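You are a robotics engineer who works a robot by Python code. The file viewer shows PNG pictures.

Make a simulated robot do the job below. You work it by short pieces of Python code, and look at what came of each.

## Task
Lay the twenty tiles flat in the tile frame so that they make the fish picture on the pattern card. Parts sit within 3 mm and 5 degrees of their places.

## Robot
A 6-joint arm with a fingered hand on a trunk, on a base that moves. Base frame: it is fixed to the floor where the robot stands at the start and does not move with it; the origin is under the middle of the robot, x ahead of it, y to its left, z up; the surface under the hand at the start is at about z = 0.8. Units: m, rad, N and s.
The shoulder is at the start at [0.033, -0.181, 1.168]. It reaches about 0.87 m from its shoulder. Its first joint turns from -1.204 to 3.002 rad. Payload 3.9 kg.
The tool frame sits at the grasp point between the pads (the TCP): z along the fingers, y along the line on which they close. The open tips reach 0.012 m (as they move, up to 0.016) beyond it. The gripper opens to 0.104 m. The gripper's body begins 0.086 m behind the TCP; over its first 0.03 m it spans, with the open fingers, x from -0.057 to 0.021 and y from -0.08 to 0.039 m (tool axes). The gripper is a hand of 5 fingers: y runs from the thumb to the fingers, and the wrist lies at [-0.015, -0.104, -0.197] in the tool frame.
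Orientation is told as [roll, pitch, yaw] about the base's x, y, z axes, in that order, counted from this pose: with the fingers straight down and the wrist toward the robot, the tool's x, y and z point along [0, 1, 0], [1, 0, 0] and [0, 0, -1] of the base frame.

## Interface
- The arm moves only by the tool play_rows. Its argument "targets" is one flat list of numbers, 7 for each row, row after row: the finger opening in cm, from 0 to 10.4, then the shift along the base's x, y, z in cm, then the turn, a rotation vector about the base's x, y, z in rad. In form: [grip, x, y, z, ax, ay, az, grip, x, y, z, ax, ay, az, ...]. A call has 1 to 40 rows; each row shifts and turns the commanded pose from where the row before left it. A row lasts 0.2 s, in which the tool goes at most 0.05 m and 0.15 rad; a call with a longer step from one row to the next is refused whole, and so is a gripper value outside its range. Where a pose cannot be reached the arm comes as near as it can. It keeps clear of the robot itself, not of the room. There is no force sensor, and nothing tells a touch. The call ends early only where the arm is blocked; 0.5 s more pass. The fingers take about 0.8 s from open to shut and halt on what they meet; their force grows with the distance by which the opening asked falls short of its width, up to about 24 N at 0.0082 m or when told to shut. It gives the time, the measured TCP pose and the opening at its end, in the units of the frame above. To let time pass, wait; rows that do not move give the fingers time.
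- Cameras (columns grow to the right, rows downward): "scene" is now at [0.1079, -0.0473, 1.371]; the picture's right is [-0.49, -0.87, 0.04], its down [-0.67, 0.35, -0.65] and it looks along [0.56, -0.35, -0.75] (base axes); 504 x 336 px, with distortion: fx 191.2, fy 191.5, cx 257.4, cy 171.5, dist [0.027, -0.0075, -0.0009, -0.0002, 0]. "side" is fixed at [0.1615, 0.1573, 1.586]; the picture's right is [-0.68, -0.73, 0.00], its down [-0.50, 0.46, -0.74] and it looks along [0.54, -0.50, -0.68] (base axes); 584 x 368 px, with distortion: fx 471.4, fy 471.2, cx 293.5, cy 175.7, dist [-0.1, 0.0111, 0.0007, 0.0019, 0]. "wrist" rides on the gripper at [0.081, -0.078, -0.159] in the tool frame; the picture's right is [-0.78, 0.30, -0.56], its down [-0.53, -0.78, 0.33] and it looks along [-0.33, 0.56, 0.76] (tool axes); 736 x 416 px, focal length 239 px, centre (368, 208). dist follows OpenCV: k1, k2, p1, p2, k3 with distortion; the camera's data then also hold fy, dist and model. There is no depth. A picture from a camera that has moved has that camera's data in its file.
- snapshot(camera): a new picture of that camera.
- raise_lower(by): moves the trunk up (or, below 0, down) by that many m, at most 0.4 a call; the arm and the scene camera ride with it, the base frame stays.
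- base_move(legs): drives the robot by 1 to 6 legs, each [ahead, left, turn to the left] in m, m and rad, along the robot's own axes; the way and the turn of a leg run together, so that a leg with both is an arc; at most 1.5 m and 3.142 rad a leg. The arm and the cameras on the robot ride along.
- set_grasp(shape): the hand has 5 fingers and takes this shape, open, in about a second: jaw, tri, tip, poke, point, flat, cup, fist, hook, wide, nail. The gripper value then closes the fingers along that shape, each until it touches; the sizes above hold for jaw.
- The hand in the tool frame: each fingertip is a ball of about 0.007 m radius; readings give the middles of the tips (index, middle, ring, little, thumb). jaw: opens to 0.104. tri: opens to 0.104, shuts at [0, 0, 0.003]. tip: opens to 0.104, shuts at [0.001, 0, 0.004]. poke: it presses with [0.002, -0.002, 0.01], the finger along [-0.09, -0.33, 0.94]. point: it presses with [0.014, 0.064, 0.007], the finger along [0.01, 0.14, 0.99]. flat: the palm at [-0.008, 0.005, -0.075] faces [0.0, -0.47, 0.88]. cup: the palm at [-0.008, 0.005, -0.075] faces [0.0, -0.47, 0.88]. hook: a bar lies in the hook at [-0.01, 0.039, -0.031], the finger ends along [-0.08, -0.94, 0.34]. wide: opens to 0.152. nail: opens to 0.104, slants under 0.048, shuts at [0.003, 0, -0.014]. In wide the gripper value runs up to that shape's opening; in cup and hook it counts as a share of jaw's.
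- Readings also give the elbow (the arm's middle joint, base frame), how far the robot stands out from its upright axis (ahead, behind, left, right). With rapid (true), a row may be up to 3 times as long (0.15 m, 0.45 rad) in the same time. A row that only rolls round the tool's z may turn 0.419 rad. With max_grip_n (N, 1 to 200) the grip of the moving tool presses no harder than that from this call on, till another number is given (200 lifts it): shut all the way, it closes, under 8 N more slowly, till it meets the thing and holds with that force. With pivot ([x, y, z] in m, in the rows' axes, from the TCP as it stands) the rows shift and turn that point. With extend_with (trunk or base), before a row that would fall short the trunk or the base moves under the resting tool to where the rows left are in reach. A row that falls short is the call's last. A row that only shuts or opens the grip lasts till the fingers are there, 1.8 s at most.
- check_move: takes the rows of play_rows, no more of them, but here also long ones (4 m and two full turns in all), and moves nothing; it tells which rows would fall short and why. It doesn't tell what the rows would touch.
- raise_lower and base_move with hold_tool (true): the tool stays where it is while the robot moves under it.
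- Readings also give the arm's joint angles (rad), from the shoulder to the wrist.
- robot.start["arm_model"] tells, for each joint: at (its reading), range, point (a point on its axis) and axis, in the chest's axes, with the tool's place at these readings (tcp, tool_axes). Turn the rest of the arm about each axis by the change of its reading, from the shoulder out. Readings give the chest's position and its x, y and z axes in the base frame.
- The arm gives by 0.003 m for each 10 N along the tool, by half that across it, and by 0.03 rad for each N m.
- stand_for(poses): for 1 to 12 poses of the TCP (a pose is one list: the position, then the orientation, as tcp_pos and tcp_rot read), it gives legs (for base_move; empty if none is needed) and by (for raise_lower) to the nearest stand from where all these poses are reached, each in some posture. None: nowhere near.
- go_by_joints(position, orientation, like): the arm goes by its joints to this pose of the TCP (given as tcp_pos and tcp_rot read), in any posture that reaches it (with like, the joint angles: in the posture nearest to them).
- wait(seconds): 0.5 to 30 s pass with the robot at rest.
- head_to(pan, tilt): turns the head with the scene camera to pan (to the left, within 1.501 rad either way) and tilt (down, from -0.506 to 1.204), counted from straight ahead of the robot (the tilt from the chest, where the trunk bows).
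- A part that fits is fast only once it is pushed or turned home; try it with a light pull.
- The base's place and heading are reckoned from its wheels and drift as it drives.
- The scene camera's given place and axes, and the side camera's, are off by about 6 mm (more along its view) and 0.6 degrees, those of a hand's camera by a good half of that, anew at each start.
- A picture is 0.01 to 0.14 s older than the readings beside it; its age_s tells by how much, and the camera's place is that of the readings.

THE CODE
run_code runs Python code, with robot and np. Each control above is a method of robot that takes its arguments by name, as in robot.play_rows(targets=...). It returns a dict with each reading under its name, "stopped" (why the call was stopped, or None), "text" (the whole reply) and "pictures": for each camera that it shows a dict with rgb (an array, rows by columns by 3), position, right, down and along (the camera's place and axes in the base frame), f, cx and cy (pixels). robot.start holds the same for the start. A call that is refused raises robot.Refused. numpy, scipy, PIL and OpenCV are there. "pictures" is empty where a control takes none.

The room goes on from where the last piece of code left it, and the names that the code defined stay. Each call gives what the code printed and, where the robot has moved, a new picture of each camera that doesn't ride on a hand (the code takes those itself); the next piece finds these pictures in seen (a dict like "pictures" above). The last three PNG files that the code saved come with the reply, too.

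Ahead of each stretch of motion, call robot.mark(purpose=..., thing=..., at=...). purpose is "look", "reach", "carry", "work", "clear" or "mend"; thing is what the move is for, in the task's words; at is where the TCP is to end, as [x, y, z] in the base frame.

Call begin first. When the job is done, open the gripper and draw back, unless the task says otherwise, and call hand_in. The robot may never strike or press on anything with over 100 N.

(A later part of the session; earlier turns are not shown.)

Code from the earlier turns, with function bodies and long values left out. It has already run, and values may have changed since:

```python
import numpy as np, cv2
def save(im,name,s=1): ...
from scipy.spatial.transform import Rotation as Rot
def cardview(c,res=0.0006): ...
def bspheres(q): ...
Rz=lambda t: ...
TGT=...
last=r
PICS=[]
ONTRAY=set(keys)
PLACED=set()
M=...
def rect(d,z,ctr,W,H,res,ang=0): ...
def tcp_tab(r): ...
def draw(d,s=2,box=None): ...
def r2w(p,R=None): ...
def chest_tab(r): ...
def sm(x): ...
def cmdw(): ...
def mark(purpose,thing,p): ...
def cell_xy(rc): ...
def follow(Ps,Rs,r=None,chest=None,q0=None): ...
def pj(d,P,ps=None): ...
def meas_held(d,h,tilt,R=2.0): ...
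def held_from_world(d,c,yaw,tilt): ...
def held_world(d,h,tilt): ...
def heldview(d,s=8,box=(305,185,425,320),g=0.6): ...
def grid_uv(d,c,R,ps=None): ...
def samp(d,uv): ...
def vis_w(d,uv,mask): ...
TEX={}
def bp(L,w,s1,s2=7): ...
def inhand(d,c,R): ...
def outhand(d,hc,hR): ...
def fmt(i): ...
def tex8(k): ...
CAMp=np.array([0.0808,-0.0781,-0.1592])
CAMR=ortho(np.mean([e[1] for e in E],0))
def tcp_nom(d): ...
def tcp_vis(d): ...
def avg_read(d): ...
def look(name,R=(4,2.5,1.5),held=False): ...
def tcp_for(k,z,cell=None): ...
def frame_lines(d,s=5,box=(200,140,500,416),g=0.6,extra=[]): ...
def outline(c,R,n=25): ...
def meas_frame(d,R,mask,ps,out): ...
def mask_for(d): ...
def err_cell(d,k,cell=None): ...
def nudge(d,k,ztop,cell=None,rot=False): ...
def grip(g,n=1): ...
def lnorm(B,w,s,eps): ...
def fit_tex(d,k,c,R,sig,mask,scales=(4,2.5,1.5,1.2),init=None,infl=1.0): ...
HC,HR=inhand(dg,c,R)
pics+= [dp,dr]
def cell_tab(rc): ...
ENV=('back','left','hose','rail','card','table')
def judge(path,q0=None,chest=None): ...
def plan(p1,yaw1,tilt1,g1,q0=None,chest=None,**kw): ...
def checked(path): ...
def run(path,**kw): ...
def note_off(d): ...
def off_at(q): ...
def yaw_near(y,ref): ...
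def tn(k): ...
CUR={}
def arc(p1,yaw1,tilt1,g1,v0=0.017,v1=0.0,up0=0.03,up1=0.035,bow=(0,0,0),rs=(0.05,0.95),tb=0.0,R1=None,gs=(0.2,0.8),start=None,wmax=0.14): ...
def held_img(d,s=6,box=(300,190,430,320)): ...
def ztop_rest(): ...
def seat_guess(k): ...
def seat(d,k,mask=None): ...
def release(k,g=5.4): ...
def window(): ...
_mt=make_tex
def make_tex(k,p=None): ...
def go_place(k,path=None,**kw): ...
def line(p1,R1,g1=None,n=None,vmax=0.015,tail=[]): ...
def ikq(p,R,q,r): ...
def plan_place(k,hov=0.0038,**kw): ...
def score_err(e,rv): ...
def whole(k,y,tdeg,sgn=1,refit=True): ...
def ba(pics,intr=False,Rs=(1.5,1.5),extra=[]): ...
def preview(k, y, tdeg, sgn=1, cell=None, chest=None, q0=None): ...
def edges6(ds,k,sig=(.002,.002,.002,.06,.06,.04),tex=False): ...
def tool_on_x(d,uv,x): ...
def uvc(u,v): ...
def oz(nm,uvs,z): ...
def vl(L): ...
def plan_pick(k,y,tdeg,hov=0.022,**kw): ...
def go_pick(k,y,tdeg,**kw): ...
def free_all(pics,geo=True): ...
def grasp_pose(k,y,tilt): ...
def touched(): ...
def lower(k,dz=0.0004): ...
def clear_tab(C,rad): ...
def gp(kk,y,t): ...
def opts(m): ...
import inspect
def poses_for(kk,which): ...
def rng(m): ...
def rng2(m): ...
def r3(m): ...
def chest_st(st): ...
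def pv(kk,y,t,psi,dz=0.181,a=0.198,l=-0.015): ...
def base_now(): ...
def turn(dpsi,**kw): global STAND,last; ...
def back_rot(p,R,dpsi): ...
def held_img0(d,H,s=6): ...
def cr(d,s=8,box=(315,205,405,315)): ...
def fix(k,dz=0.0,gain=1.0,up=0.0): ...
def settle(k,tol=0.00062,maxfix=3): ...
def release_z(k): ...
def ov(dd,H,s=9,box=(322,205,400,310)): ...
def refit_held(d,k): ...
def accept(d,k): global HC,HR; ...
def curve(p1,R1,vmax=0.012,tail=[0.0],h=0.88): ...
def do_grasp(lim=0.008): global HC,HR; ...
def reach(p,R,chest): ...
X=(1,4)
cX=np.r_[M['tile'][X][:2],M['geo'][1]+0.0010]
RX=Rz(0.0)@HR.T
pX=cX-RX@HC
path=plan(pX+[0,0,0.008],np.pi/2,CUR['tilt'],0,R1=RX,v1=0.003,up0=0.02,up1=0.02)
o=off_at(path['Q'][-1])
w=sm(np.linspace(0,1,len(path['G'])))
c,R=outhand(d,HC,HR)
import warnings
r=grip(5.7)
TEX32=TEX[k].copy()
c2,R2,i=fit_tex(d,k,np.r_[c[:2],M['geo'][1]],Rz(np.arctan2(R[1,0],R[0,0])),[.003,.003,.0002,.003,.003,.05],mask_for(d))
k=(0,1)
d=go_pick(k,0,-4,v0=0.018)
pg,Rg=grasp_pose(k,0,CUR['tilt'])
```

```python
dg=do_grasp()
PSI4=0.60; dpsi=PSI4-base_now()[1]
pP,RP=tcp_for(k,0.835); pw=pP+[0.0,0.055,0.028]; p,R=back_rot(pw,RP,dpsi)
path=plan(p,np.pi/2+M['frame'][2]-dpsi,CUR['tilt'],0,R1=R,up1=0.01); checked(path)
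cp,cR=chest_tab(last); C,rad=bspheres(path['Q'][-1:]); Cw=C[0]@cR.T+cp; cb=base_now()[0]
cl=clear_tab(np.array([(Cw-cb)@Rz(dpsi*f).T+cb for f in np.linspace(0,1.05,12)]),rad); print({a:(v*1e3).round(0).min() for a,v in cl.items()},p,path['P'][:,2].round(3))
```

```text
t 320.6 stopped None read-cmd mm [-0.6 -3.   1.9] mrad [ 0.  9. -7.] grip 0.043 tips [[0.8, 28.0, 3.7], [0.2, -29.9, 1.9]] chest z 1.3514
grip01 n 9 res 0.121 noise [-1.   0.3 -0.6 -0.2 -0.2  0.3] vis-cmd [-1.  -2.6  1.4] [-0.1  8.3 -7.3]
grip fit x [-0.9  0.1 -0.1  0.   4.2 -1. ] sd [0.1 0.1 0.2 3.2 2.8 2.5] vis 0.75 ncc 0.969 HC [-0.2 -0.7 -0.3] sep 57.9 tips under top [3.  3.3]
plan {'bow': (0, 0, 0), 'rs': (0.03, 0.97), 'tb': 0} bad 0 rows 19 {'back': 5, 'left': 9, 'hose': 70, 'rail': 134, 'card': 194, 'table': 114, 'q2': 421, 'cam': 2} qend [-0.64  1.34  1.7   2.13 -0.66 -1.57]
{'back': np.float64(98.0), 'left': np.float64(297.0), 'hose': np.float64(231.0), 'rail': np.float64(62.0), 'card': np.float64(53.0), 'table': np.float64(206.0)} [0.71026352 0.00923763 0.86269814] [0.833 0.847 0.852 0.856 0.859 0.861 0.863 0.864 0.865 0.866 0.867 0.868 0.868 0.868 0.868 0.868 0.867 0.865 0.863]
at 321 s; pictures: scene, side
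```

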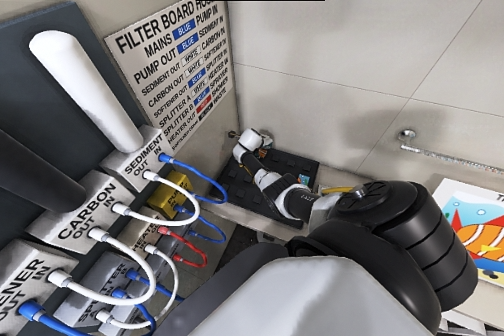

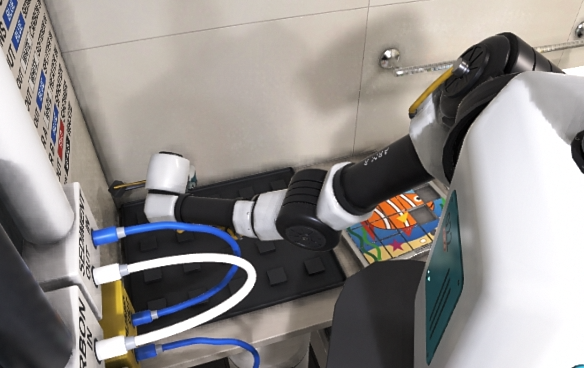

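```python
mark('carry',tn(k),pP); run(path); r=turn(dpsi); assert r['stopped'] is None
ft=np.array(r['fingertips']); print(ft[[0,4]]*1e3)
d=look('over_t',R=(7,5,3,2,1.5),held=True); pics.append(d); sd=ba(window(),Rs=(1.5,)); note_off(d); print(accept(d,k)); save(draw(d,2),'b.png')
path=plan_place(k,v0=0.0,up0=0.0,up1=0.012); Q,E,cl=follow(path['P'],path['R']); print((cl['card']*1e3).round(0),path['P'].round(4))
```

```text
t 324.8 stopped None read-cmd mm [-0.9 -3.5  4.1] mrad [ 7. -3. -2.] grip 0.0429 tips [[0.8, 28.0, 3.7], [0.2, -29.9, 1.9]] chest z 1.3499
ride check mrad [-0.2  2.  -0.4]
t 326.5 stopped None base (array([ 0.19879689, -0.01607335,  0.        ]), np.float64(0.6027171629942553)) q [-0.719  1.443  1.721  2.29  -0.576 -1.658] chest z 1.3516
[[  0.8  28.    3.7]
 [  0.2 -29.9   1.9]]
over_t n 542 res 0.069 noise [ 0.  -0.8 -5.3 -1.  -0.9  0.2] vis-cmd [-3.6 -4.1  4.3] [ 4.8 -3.7 -7.8]
geo [ 47.79 825.02   8.51   0.18] ext [ 3.4 -1.7 -0.3 -0.1  0.3  4.8] frame [ 687.28 -228.93  106.38   51.03   -0.72   11.66  817.78  816.05] zp [0.821] stand [ 0.6  1.  -1.5]
 held x [ 0.3 -0.6  0.   5.9 -2.7 -0.7] sd [0.1 0.2 0.2 4.  6.5 4.2] vis 0.74 ncc 0.97
False
plan {'bow': (0, 0, 0), 'rs': (0.03, 0.97), 'tb': 0} bad 0 rows 5 {'back': 189, 'left': 535, 'hose': 333, 'rail': 113, 'card': 22, 'table': 187, 'q2': 1243, 'cam': 63} qend [-0.62  1.29  1.51  2.23 -0.79 -1.77]
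[50. 42. 33. 26. 21. 20. 19. 19.] [[ 0.665  -0.2345  0.861 ]
 [ 0.6659 -0.2477  0.8586]
 [ 0.6673 -0.2649  0.8534]
 [ 0.6686 -0.2756  0.8472]
 [ 0.6691 -0.2785  0.8398]
 [ 0.6691 -0.2785  0.8366]
 [ 0.6691 -0.2785  0.8348]
 [ 0.6691 -0.2785  0.8348]]
at 326 s; pictures: scene, side, b.png
```

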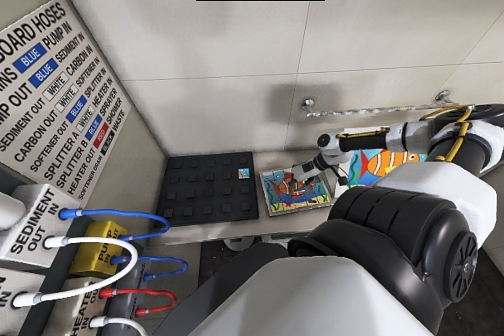

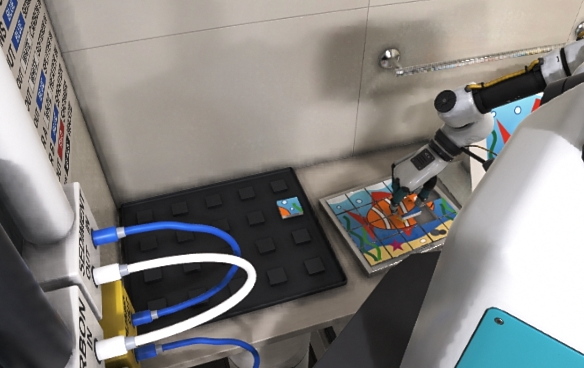

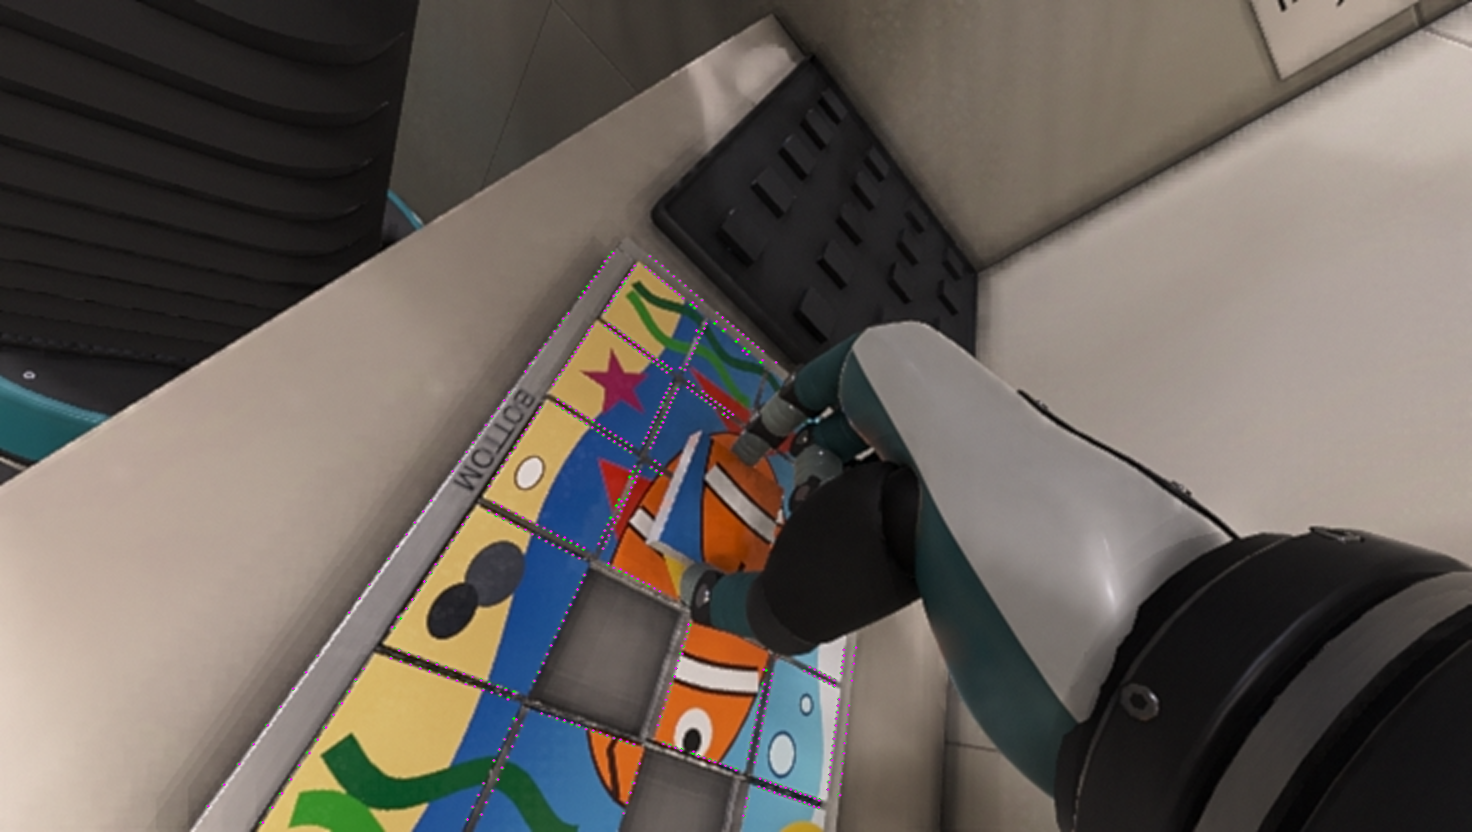

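```python
d=go_place(k,path); print('big',CUR['big'],release_z(k)); save(held_img(d),'a.png')
assert not CUR['big']
s=settle(k); print('score',s); save(held_img(CUR['at'],8),'a.png')
if s<0.00062: d=release(k)
```

```text
t 328.8 stopped None read-cmd mm [-0.5 -1.6  4.8] mrad [ 3. -2. -7.] grip 0.0422 tips [[0.8, 28.0, 3.7], [0.2, -29.9, 1.9]] chest z 1.3515
over23 n 574 res 0.082 noise [-0.4 -0.3 -0.3 -0.3 -0.9  0.4] vis-cmd [-2.2 -3.3  4. ] [ 2.6 -2.7 -7.5]
 held x [ 0.3 -0.6 -0.   7.3 -2.7  0.3] sd [0.1 0.1 0.2 3.8 6.2 4. ] vis 0.74 ncc 0.97
tile-cell (up,left) mm [ 0.04 -0.76] top over rim 21.3 rot mrad [ 3.7 -3.2 -6.5]
big False (np.float64(0.8351367390386985), array([0.82104551, 0.82104551]))
t 329.7 stopped None read-cmd mm [-1.4 -0.6  3.8] mrad [ 6. -6. -8.] grip 0.0422 tips [[0.8, 28.0, 3.7], [0.2, -29.9, 1.9]] chest z 1.3515
at23 n 576 res 0.093 noise [-1.1  0.8 -0.2  0.5 -0.7  0.6] vis-cmd [-2.2 -2.2  3.9] [ 3.5 -3.2 -7.9]
 held x [ 0.3 -0.6 -0.   5.6 -5.4 -1.7] sd [0.1 0.1 0.2 4.  6.3 4.1] vis 0.74 ncc 0.971
tile-cell (up,left) mm [0.16 1.1 ] top over rim 17.63 rot mrad [ 2.6 -6.2 -8.9]
shift [-0.03 -0.83  0.12]
t 330.4 stopped None read-cmd mm [-1.9 -2.2  4.4] mrad [ 3. -2. -9.] grip 0.0422 tips [[0.8, 28.0, 3.7], [0.2, -29.9, 1.9]] chest z 1.3515
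at23+ n 575 res 0.077 noise [-0.9 -0.1 -0.1  0.6 -0.5  0. ] vis-cmd [-1.6 -2.6  3.8] [ 2.6 -2.7 -7.4]
 held x [ 0.3 -0.6 -0.   6.7 -2.6  0. ] sd [0.1 0.1 0.2 4.  6.1 4. ] vis 0.74 ncc 0.97
tile-cell (up,left) mm [ 0.54 -0.21] top over rim 17.67 rot mrad [ 3.2 -3.  -6.7]
score 0.0005582920989788586
t 331.7 stopped None read-cmd mm [-2.3 -1.8  4.7] mrad [ 3. -1. -6.] grip 0.0545 tips [[0.3, 34.3, 4.3], [0.6, -35.4, 3.4]] chest z 1.3515
rel23 n 572 res 0.083 noise [-0.9 -0.5 -1.6  0.6 -0.4  0. ] vis-cmd [-2.  -2.2  4.1] [ 2.6 -2.6 -7.1]
 seat (0, 1) flat [0.9 0.3 0.  0.  0.1 1.3] sd [0.1 0.1 0.1 1.  1.  1.4] vis 0.74 ncc 0.976
 seat (0, 1) free [ 0.6 -0.   0.6 -3.6 -0.   0.8] sd [0.1 0.2 0.3 4.7 7.6 4.4] vis 0.74 ncc 0.976
 edges [0.66 0.28]
at 332 s; pictures: scene, side, a.png
```

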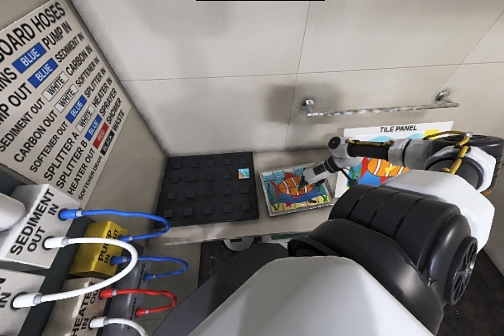

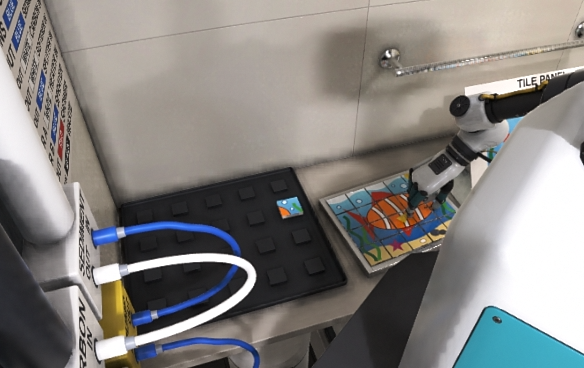

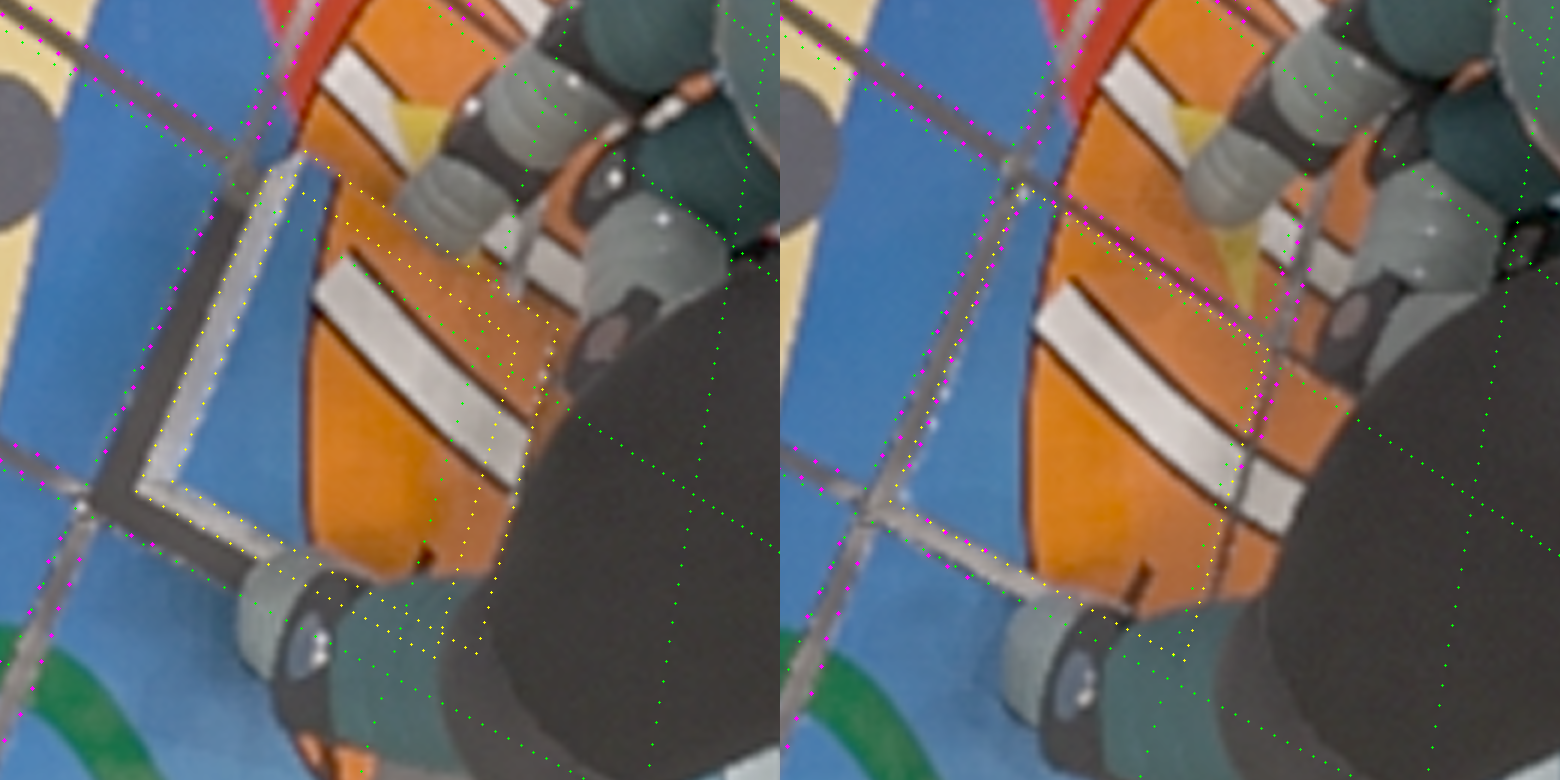

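```python
k=(3,2); CUR.update(wall=0,sgn=1,hsig=[.0007,.0007,.0004,.015,.015,.04])
def make_tex(k,p=None):
    if k==(3,2): TEX[k]=TEX32; return TEX32
    return _mt(k,window())
preview(k,0,-12)
d=go_pick(k,0,-12); save(draw(d,2),'b.png'); sd=ba(window(),Rs=(1.5,))
pg,Rg=grasp_pose(k,0,CUR['tilt']); print('to grasp',((pg-tcp_vis(d)[0])*1e3).round(1),(Rot.from_matrix(Rg@tcp_vis(d)[1].T).as_rotvec()*1e3).round(1))
```

```text
(3, 2) 0 -12 q[ 0.21  0.01  1.29 -0.58 -1.09  0.71] env back 85 q2 0.12 cam 26 | q[-0.68  0.93  1.68  0.01 -0.68  1.14] env card 27 q2 0.88 cam 49
plan {'bow': (0, 0, 0), 'rs': (0.35, 1), 'tb': 0} bad 0 rows 18 {'back': 84, 'left': 228, 'hose': 136, 'rail': 84, 'card': 21, 'table': 128, 'q2': 102, 'cam': 2} qend [ 0.21  0.01  1.37 -0.56 -1.15  0.66]
t 336.6 stopped None read-cmd mm [-1.3 -1.8  4.3] mrad [-4. -5. -0.] grip 0.0576 tips [[0.3, 34.9, 3.9], [0.6, -35.4, 3.4]] chest z 1.351
hov32 n 358 res 0.124 noise [ 0.9 -2.2 -1.1  0.1 -0.1  0.2] vis-cmd [-1.1 -1.9  3.7] [-2.1 -6.3 -0. ]
to grasp mm [ -0.6   2.3 -23.6]
geo [ 47.75 824.89   8.57   0.18] ext [ 3.2 -1.5 -0.1 -0.1  0.2  4.7] frame [ 687.18 -228.91  105.76   51.01   -0.75   11.7   818.06  816.24] zp [0.8212] stand [ 0.7  1.1 -2.4]
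to grasp [ -0.7   2.4 -23.5] [ 3.2  4.7 -2. ]
at 337 s; pictures: scene, side, b.png
```

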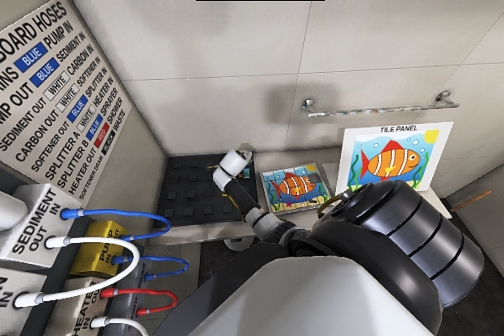

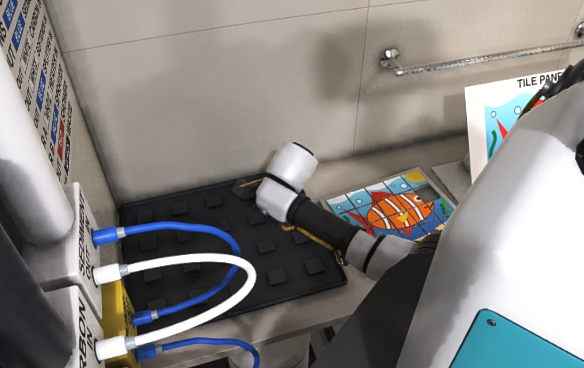

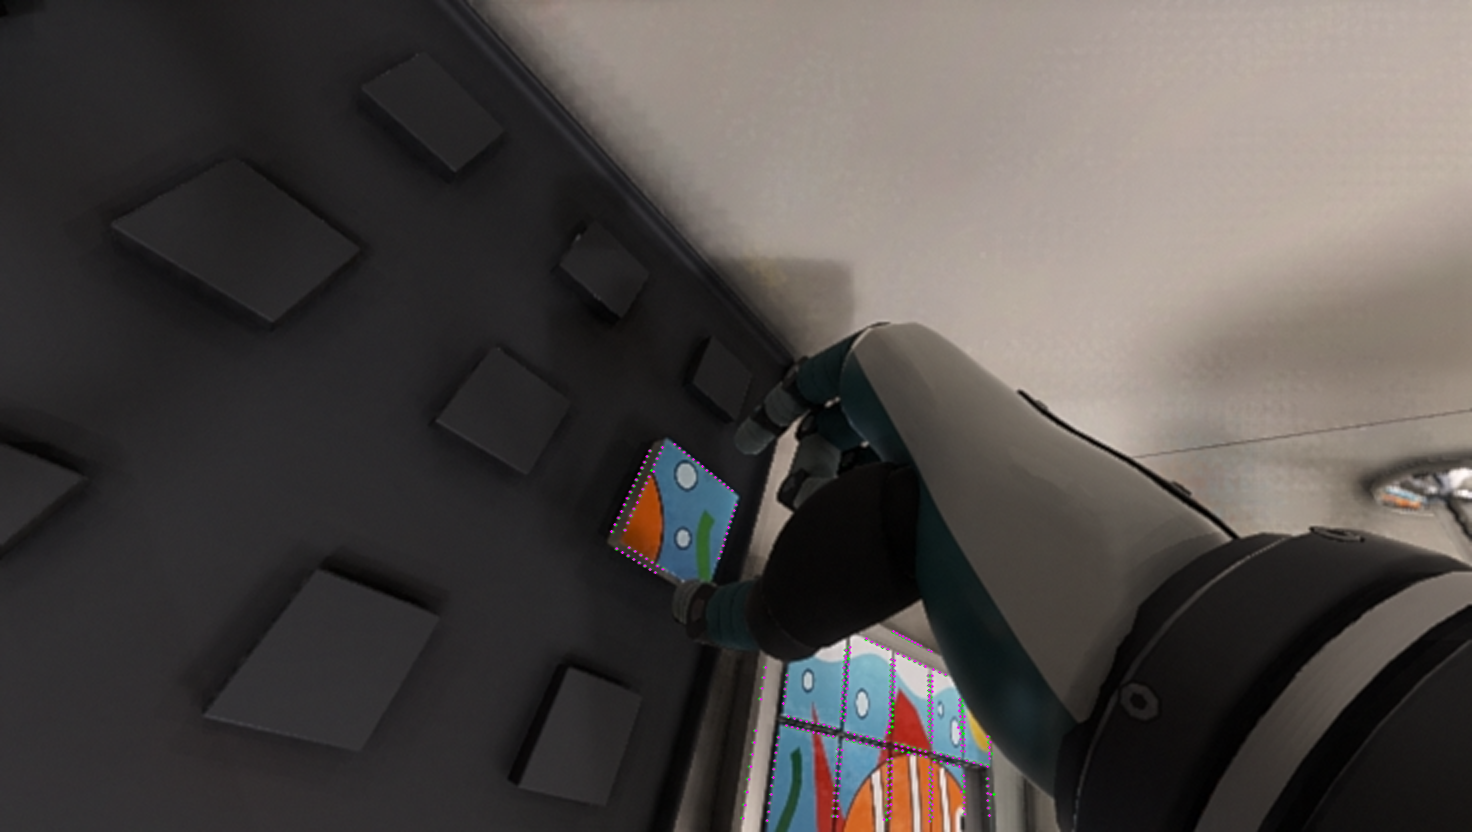

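```python
dg=do_grasp(); d=go_place(k); print('big',CUR['big'],release_z(k)); save(held_img(d),'a.png'); save(draw(d,2),'b.png')
```

```text
t 338.7 stopped None read-cmd mm [-2.2 -1.3  4.2] mrad [-5. -7. -6.] grip 0.0435 tips [[0.0, 28.2, 4.1], [-0.3, -30.9, 3.1]] chest z 1.351
grip32 n 232 res 0.139 noise [-0.6 -0.7  0.1  0.1 -0.3  0.3] vis-cmd [-2.1 -1.9  4.2] [-4.7 -7.2 -5.3]
grip fit x [-1.   0.7  0.1  0.4 -1.  -2.7] sd [0.1 0.1 0.2 3.4 3.5 4.5] vis 0.77 ncc 0.927 HC [ 0.2 -1.   0.3] sep 59.1 tips under top [3.  3.3]
plan {'bow': (0, 0, 0), 'rs': (0.03, 0.97), 'tb': 0} bad 0 rows 13 {'back': 83, 'left': 227, 'hose': 136, 'rail': 117, 'card': 25, 'table': 119, 'q2': 125, 'cam': 20} qend [-0.73  0.99  1.7  -0.04 -0.67  1.25]
t 342.7 stopped None read-cmd mm [-2.2 -2.7  5. ] mrad [-0. -6. -3.] grip 0.0427 tips [[0.0, 28.2, 4.1], [-0.3, -30.9, 3.1]] chest z 1.3511
over14 n 692 res 0.087 noise [ 0.1 -0.3  1.  -0.5 -0.6 -0.5] vis-cmd [-2.5 -2.4  3.8] [-0.1 -6.1 -1.2]
 held x [-0.1 -0.1 -0.   1.2 -1.2  0.2] sd [0.2 0.2 0.3 6.6 7.  7.5] vis 0.77 ncc 0.921
tile-cell (up,left) mm [-1.12 -2.81] top over rim 20.93 rot mrad [ 0.3 -7.4 -1.1]
big False (np.float64(0.834157065382997), array([0.8212298, 0.8212298]))
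at 343 s; pictures: scene, side, a.png, b.png
```

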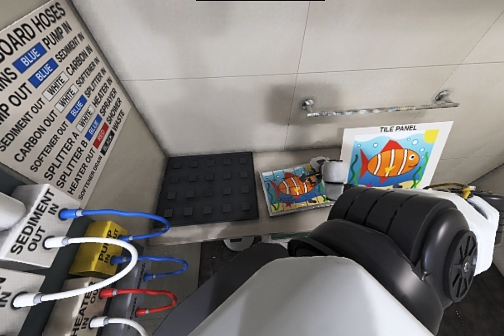

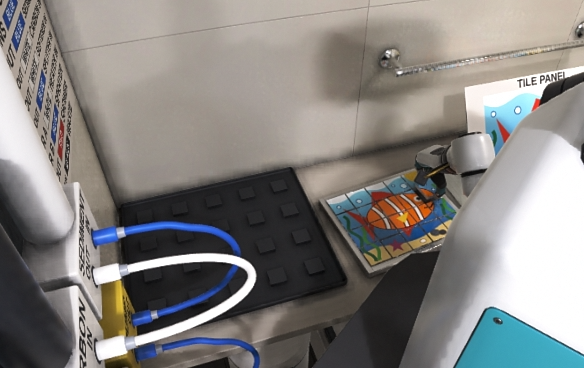

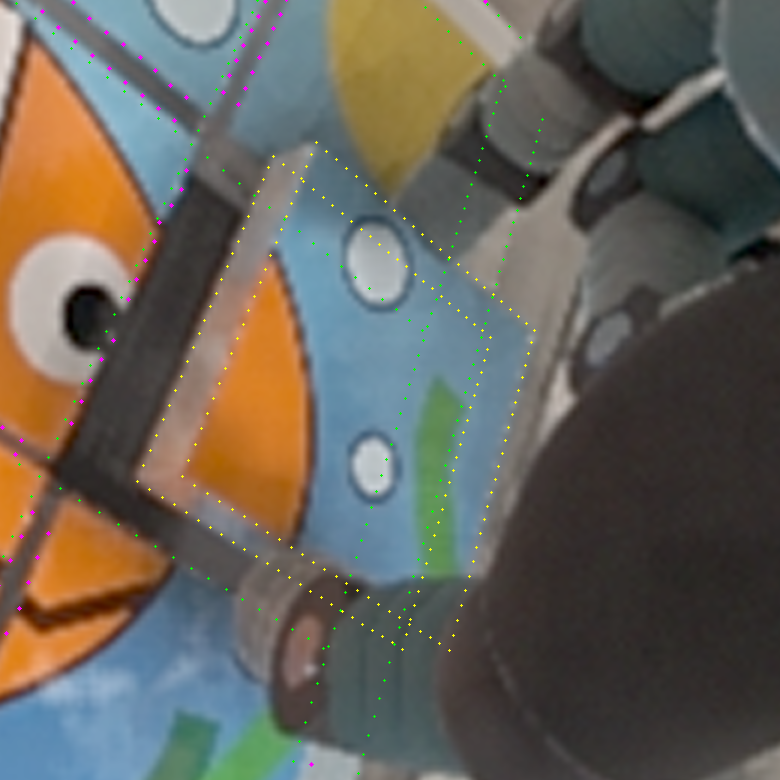

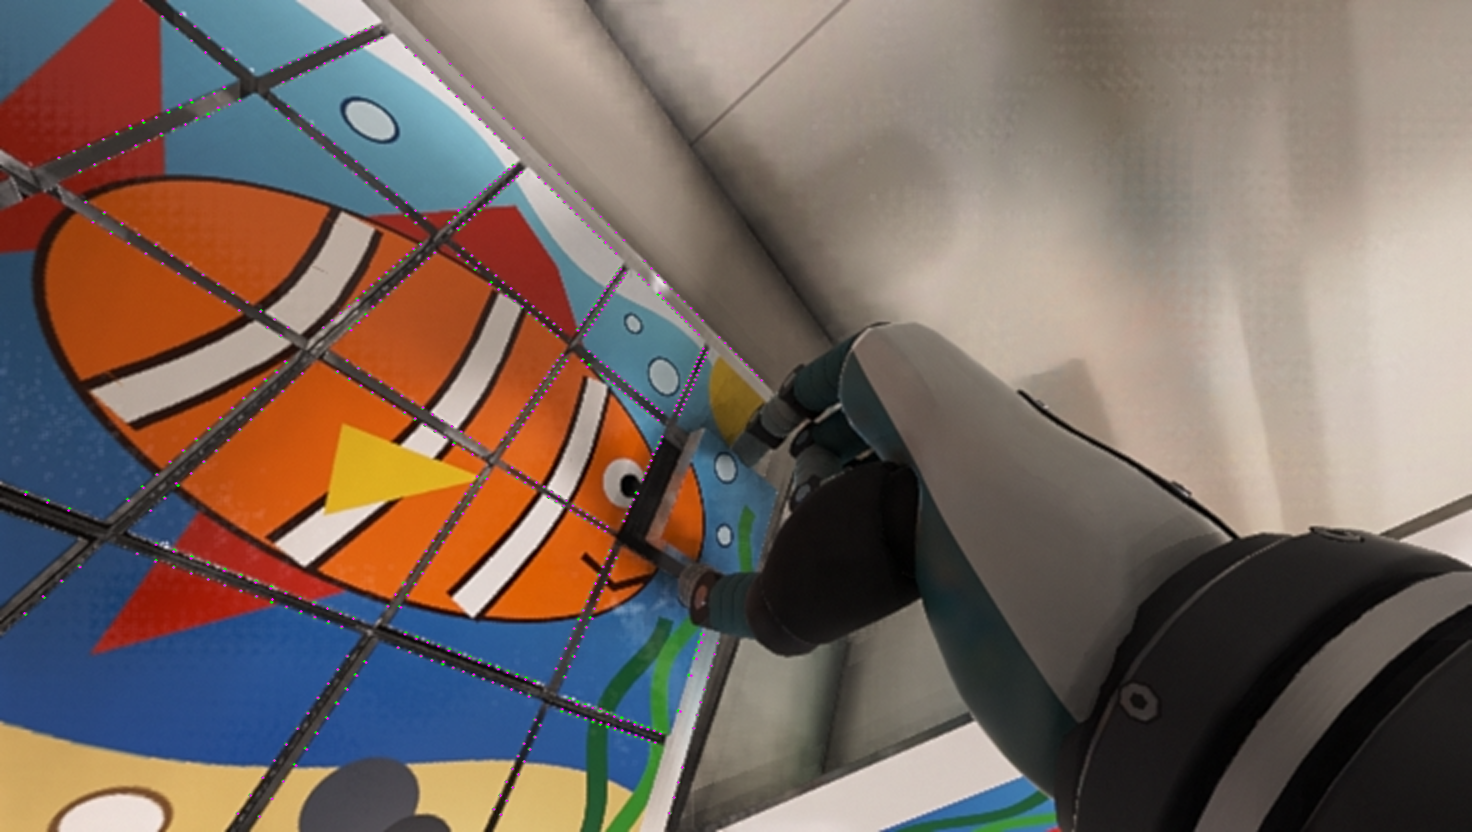

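```python
t=M['tile'][k]
for dd in [x for x in pics if x['name']=='rel_set']+[CUR['hov']]:
    c,R,i=fit_tex(dd,k,np.r_[t[:2],M['geo'][1]],Rz(t[2]),[.003,.003,.0001,.002,.002,.05],mask_for(dd)); print(dd['name'],fmt(i))
save(np.hstack([ov(dg,CUR['H0']),ov(d,(HC,HR))]),'a.png')
print(dg['noise']*1e3, CUR['hov']['noise']*1e3)
print('cam z: vis - reading, grasp',(tcp_vis(dg)[0]-r2w(tcp_tab(dg['r'])[0]))*1e3,'hover',(tcp_vis(CUR['hov'])[0]-r2w(tcp_tab(CUR['hov']['r'])[0]))*1e3)
```

```text
rel_set x [ 0.1  0.   0.   0.  -0.1  0.3] sd [0.1 0.1 0.1 2.  1.9 2.6] vis 0.7 ncc 0.962
hov32 x [ 0.2 -0.1 -0.   0.  -0.1 -3.9] sd [0.1 0.1 0.1 1.9 1.9 3.4] vis 0.76 ncc 0.932
[-0.56973933 -0.74478119  0.08218331  0.10055628 -0.32922576  0.3208651 ] [-0.17919938 -0.67597387  0.09686713 -0.05884655  0.22014427 -0.11105687]
cam z: vis - reading, grasp [ 0.07077359 -0.66538326 -0.07435551] hover [ 0.04081467  0.18509328 -0.86283188]
at 343 s; pictures: a.png
```

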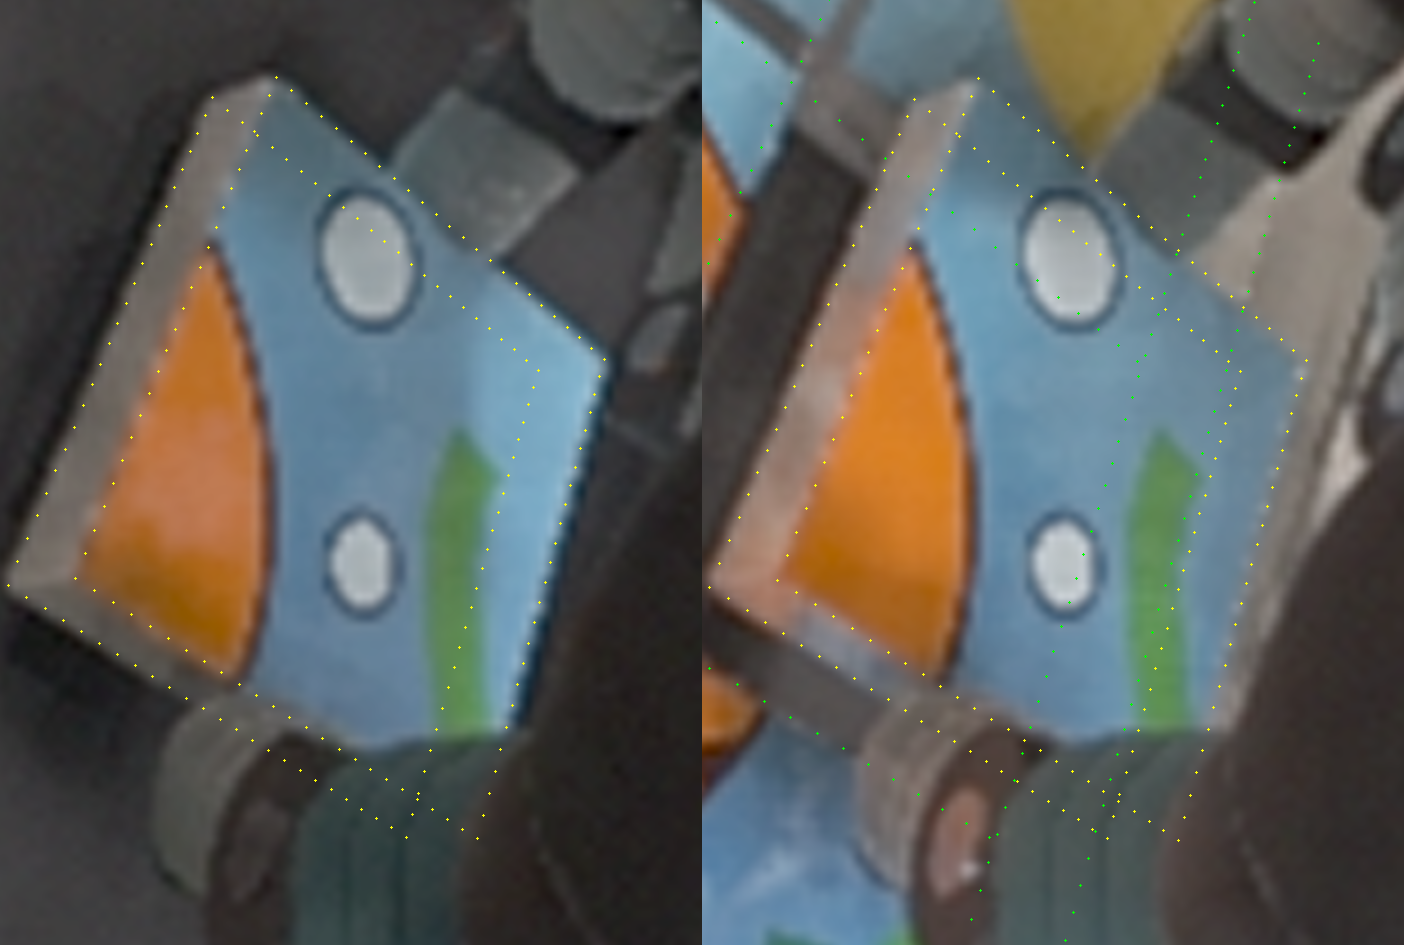

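```python
CUR['bias']=[0.0001,-0.00015,0]; accept(d,k)
s=settle(k); print('score',s); save(held_img(CUR['at'],8),'a.png')
if s<0.00062: d=release(k)
```

```text
held x [-0.1 -0.1 -0.   1.2 -1.2  0.2] sd [0.2 0.2 0.3 6.6 7.  7.5] vis 0.77 ncc 0.921
t 343.8 stopped None read-cmd mm [-1.5 -1.7  3.9] mrad [-0. -6. -3.] grip 0.0427 tips [[0.0, 28.2, 4.1], [-0.3, -30.9, 3.1]] chest z 1.3511
at14 n 684 res 0.086 noise [ 0.6 -0.8  0.7 -0.2 -0.2 -0.1] vis-cmd [-1.9 -2.   3.8] [-0.  -6.4 -1.4]
 held x [-0.1 -0.1 -0.   2.9 -0.7 -0.3] sd [0.2 0.2 0.3 6.6 7.1 7.3] vis 0.77 ncc 0.924
tile-cell (up,left) mm [0.73 0.38] top over rim 16.54 rot mrad [ 2.1 -7.4 -1.7]
shift [-0.51 -0.34 -0.04]
t 344.5 stopped None read-cmd mm [-1.  -1.3  3.9] mrad [-0. -6. -3.] grip 0.0427 tips [[0.0, 28.2, 4.1], [-0.3, -30.9, 3.1]] chest z 1.3511
at14+ n 685 res 0.094 noise [ 0.6 -0.7  0.6 -0.3 -0.1 -0.1] vis-cmd [-1.4 -1.5  3.9] [ 0.1 -6.4 -1.3]
 held x [-0.1 -0.1 -0.1  3.6 -1.8  0.8] sd [0.2 0.2 0.3 6.6 7.1 7.4] vis 0.77 ncc 0.923
tile-cell (up,left) mm [0.67 0.44] top over rim 16.57 rot mrad [ 2.8 -8.6 -0.6]
shift [-0.46 -0.38 -0.07]
t 345.4 stopped None read-cmd mm [-0.6 -1.9  4.6] mrad [-0. -6. -3.] grip 0.0427 tips [[0.0, 28.2, 4.1], [-0.3, -30.9, 3.1]] chest z 1.3511
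at14+ n 691 res 0.093 noise [-0.8 -0.6  0.3 -0.9 -0.3 -0.8] vis-cmd [-1.9 -1.5  3.6] [-0.5 -6.3 -1.3]
 held x [-0.1 -0.1 -0.1  3.4 -1.2  0.2] sd [0.2 0.2 0.3 6.5 7.  7.2] vis 0.77 ncc 0.923
tile-cell (up,left) mm [-0.28  0.17] top over rim 16.15 rot mrad [ 2.1 -7.8 -1.1]
score 0.000275514589592708
t 346.7 stopped None read-cmd mm [-0.6 -1.8  4.8] mrad [-0. -6. -3.] grip 0.0542 tips [[0.1, 34.3, 3.9], [0.1, -35.6, 3.0]] chest z 1.3511
rel14 n 688 res 0.09 noise [-0.3 -0.8  0.5 -0.7 -0.4 -0.7] vis-cmd [-1.7 -1.5  3.9] [ 0.  -6.5 -1.1]
 seat (3, 2) flat [ 0.1 -0.   0.   0.1 -0.1 11.2] sd [0.1 0.1 0.1 1.  1.  3.5] vis 0.77 ncc 0.927
 seat (3, 2) free [-0.3  0.5  0.8  8.2 -1.6 14.8] sd [0.3 0.3 0.5 7.4 8.3 7.4] vis 0.76 ncc 0.929
 edges [-0.22  0.03]
at 347 s; pictures: scene, side, a.png
```

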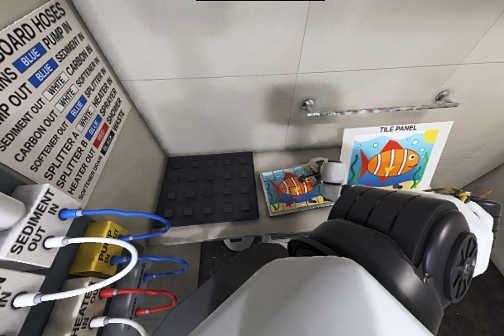

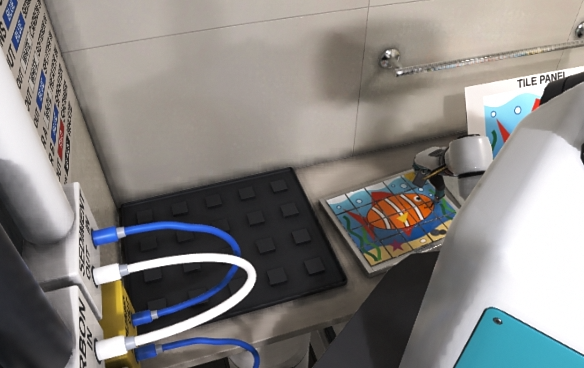

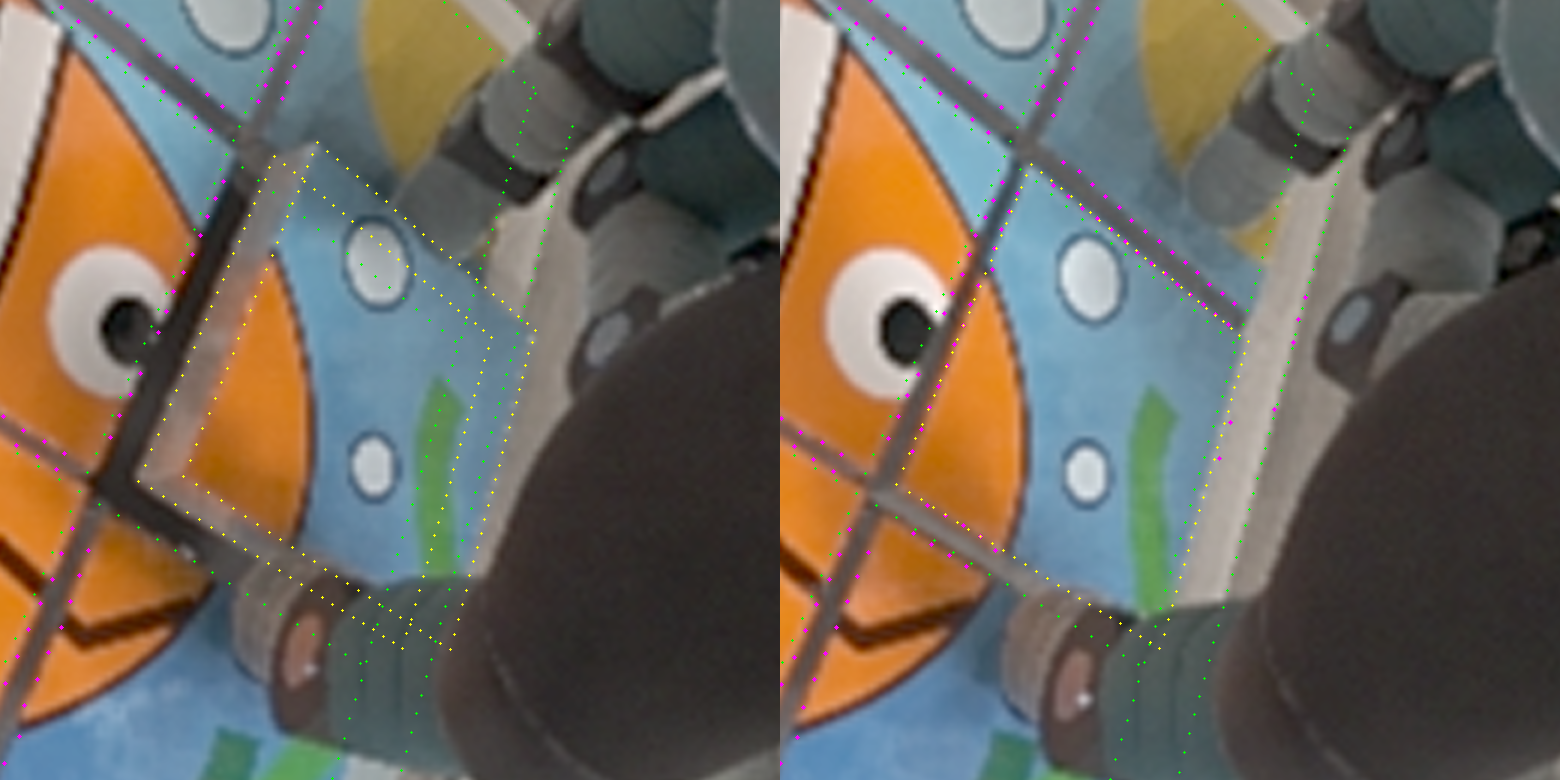

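```python
pe=np.array([0.625,-0.262,0.955])
path=plan(pe,0.25,np.radians(-4),10.4,v0=0.02,up0=0.04,up1=0.0,gs=(0.4,0.95)); print(path['P'].round(3)[[0,2,4,-1]],path['G'].round(1))
mark('clear','the finished tile picture',pe); run(path)
d=look('over_end',R=(4,2.5,1.5)); pics.append(d); sd=ba(window(),Rs=(1.5,)); save(draw(d,2),'b.png')
Rf=Rz(-M['frame'][2])[:2,:2]
for kk in sorted(PLACED,key=lambda a:TGT[a]): edges6(window(),kk)
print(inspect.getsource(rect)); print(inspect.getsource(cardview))
```

```text
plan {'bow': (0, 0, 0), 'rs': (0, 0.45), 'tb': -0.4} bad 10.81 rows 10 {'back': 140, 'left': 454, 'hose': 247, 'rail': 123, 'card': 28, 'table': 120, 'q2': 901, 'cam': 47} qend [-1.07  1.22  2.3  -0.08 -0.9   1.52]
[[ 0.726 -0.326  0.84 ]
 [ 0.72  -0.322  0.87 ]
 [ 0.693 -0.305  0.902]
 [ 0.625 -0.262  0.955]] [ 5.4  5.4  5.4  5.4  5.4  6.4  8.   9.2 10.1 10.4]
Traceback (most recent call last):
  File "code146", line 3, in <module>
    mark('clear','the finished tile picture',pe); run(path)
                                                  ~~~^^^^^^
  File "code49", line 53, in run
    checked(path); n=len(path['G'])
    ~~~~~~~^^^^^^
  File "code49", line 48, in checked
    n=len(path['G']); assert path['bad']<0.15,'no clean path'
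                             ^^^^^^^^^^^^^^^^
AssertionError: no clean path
at 347 s; pictures: none, as the robot has not moved
```

```python
res=[]
cor=np.array([np.r_[cell_xy((i,j)),0.821] for i in range(4) for j in range(5)])
mk=mask_for(CUR['rel'])
for a_ in (0.64,0.68,0.72):
  for l_ in (-0.28,-0.24,-0.20,-0.16):
    for z_ in (0.92,0.95):
      for yw in (0.1,0.35):
        for t in (-18,-10):
            pth=arc([a_,l_,z_],yw,np.radians(t),10.4,v0=0.02,up0=0.04,up1=0.0,gs=(0.4,0.95)); bad,Q,cl=judge(pth)
            if bad>0: continue
            R=pth['R'][-1]; uv=pj(CUR['rel'],cor,(pth['P'][-1]+R@CAMp,R@CAMR)); ok=(uv[:,0]>20)&(uv[:,0]<716)&(uv[:,1]>20)&(uv[:,1]<396)
            ok[ok]&=cv2.dilate(mk,np.ones((15,15)))[uv[ok,1].astype(int),uv[ok,0].astype(int)]==0
            res.append((int(ok.sum()),a_,l_,z_,yw,t,int(min(cl[e][-1] for e in ENV)*1e3),Q[-1].round(2)))
res.sort(key=lambda x:(-x[0],-x[6]))
for x in res[:14]: print(x)
```

```text
(19, 0.72, -0.24, 0.92, 0.1, -18, 95, array([-0.5 ,  0.84,  2.04,  0.02, -1.23,  0.93]))
(17, 0.72, -0.2, 0.95, 0.1, -18, 99, array([-0.34,  0.68,  2.11, -0.02, -1.42,  0.74]))
(16, 0.68, -0.16, 0.95, 0.1, -18, 153, array([-0.28,  0.38,  2.18, -0.24, -1.51,  0.54]))
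(15, 0.68, -0.2, 0.92, 0.1, -18, 141, array([-0.44,  0.56,  2.13, -0.16, -1.35,  0.73]))
(15, 0.72, -0.16, 0.95, 0.35, -18, 125, array([-0.3 ,  0.6 ,  2.13,  0.  , -1.32,  0.47]))
(15, 0.72, -0.2, 0.92, 0.35, -18, 111, array([-0.46,  0.76,  2.06,  0.04, -1.13,  0.65]))
(15, 0.72, -0.2, 0.92, 0.1, -18, 110, array([-0.32,  0.59,  2.02, -0.09, -1.34,  0.7 ]))
(15, 0.72, -0.2, 0.92, 0.1, -10, 105, array([-0.44,  0.78,  2.06,  0.08, -1.21,  0.91]))
(14, 0.68, -0.16, 0.92, 0.35, -18, 163, array([-0.41,  0.48,  2.15, -0.12, -1.25,  0.45]))
(14, 0.64, -0.2, 0.92, 0.1, -18, 159, array([-0.54,  0.5 ,  2.22, -0.24, -1.36,  0.74]))
(14, 0.72, -0.16, 0.95, 0.1, -18, 122, array([-0.18,  0.44,  2.07, -0.17, -1.49,  0.54]))
(13, 0.68, -0.16, 0.92, 0.1, -18, 161, array([-0.3 ,  0.33,  2.1 , -0.28, -1.41,  0.55]))
(13, 0.68, -0.16, 0.92, 0.35, -10, 154, array([-0.5 ,  0.68,  2.18,  0.06, -1.14,  0.67]))
(13, 0.72, -0.16, 0.92, 0.35, -18, 135, array([-0.3 ,  0.52,  2.05, -0.05, -1.24,  0.43]))
at 347 s; pictures: none, as the robot has not moved
```

```python
pe=np.array([0.71,-0.215,0.95])
path=plan(pe,0.1,np.radians(-19),10.4,v0=0.02,up0=0.04,up1=0.0,gs=(0.4,0.95)); print(path['P'].round(3)[[0,2,4,-1]],path['G'].round(1))
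mark('clear','the finished tile picture',pe); run(path)
d=look('over_end',R=(4,2.5,1.5)); pics.append(d); sd=ba(window(),Rs=(1.5,)); save(draw(d,2),'b.png')
W=[x for x in pics if x['name'][:3] in ('hov','ove','rel')][-36:]
for kk in sorted(PLACED,key=lambda a:TGT[a]): edges6(W,kk)
```

```text
plan {'bow': (0.03, 0, 0), 'rs': (0.03, 0.97), 'tb': 0} bad 0 rows 8 {'back': 118, 'left': 430, 'hose': 261, 'rail': 71, 'card': 28, 'table': 121, 'q2': 719, 'cam': 32} qend [-0.43  0.77  2.14 -0.01 -1.39  0.83]
[[ 0.726 -0.326  0.841]
 [ 0.737 -0.311  0.881]
 [ 0.741 -0.25   0.929]
 [ 0.71  -0.215  0.95 ]] [ 5.4  5.4  5.4  5.4  7.2  9.  10.1 10.4]
t 349.6 stopped None read-cmd mm [-2.  -3.1  4.5] mrad [ 0. -5. -0.] grip 0.0922 tips [[-0.1, 57.9, 2.4], [-0.1, -58.9, 1.4]] chest z 1.3506
over_end n 1067 res 0.07 noise [ 1.9  1.8 -0.7 -0.   0.2 -0.2] vis-cmd [-1.9 -2.2  3.7] [ 2.4 -3.7 -1.4]
geo [ 47.7  825.1    8.55   0.2 ] ext [ 3.3 -1.  -0.2 -0.1  0.2  4.7] frame [ 687.29 -228.88  105.96   50.93   -0.63   11.71  818.34  816.38] zp [0.8215] stand [ 0.5  0.9 -2.1]
(2, 0) (0, 0) edges6 [ 0.6 -0.3  0.   1.7  2.5  5. ] sd [0.1 0.1 0.1 6.2 5.  3.3] views 6
(3, 4) (0, 1) edges6 [ 0.1 -0.3 -0.  -1.2 -0.4  1.2] sd [0.  0.  0.  2.2 1.7 1.7] views 18
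(1, 3) (0, 2) edges6 [ 0.2 -0.4 -0.1  2.6 -1.8 -1.4] sd [0.  0.  0.  2.4 2.  1.5] views 21
(1, 4) (0, 3) edges6 [ 0.6 -0.1 -0.1  0.9 -4.6  1.2] sd [0.  0.  0.  2.3 2.  1.6] views 21
(0, 4) (0, 4) edges6 [ 0.7 -0.  -0.  -1.1 -4.8  0.7] sd [0.  0.  0.1 2.2 2.8 2. ] views 15
(2, 1) (1, 0) edges6 [-0.2  0.4 -0.  -5.3 -0.6 -0.5] sd [0.  0.  0.1 2.7 2.5 2. ] views 21
(0, 2) (1, 1) edges6 [-0.2  0.2 -0.   0.   2.9 -3.3] sd [0.  0.  0.  2.2 1.7 1.6] views 21
(2, 2) (1, 2) edges6 [ 0.4 -0.7 -0.2  0.7  0.8 -3.2] sd [0.  0.  0.  2.6 1.9 1.5] views 21
(1, 2) (1, 3) edges6 [-0.6  0.1  0.   2.2 -1.6 -1.5] sd [0.  0.1 0.1 3.  2.6 2.9] views 12
(3, 2) (1, 4) edges6 [ -0.1  -0.2   0.2 -11.4  10.1   4.9] sd [ 0.5  0.5  0.8 16.7 12.9  9.6] views 2
(1, 1) (2, 0) edges6 [-0.4  0.6  0.  -0.3  2.2 -4.7] sd [0.1 0.  0.1 4.1 2.4 2.9] views 14
(3, 3) (2, 1) edges6 [ 0.2 -0.1  0.  -0.   3.9 -0.6] sd [0.  0.  0.  2.2 2.  2. ] views 17
(2, 3) (2, 2) edges6 [-0.2 -0.7 -0.   1.8  1.2 -4. ] sd [0.  0.  0.  2.1 1.7 1.4] views 22
(0, 1) (2, 3) edges6 [  0.4   0.    0.1   7.2 -11.1   2.4] sd [0.1 0.1 0.1 4.7 6.5 3.3] views 4
(0, 3) (2, 4) edges6 [-0.5 -0.3 -0.1  2.6 -4.7  5. ] sd [0.  0.  0.1 3.3 2.2 1.8] views 19
(2, 4) (3, 0) edges6 [ 0.4 -0.1 -0.   2.  -4.1  2.9] sd [0.  0.  0.  2.4 1.8 1.8] views 15
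(1, 0) (3, 1) edges6 [-0.7  0.  -0.   1.1 -4.6  4.9] sd [0.  0.  0.  2.  2.  2.1] views 11
(0, 0) (3, 2) edges6 [ 0.3  0.4  0.  -1.9 -5.2  4.4] sd [0.  0.  0.1 3.2 4.  2. ] views 9
(3, 0) (3, 3) edges6 [ 0.1 -0.3  0.   4.5 -0.3 -7.1] sd [0.  0.  0.1 2.7 3.8 2.2] views 10
(3, 1) (3, 4) edges6 [ -0.5   0.5  -0.3   5.7 -10.5   3.1] sd [0.  0.  0.1 2.6 3.6 1.9] views 18
at 351 s; pictures: scene, side, b.png
```

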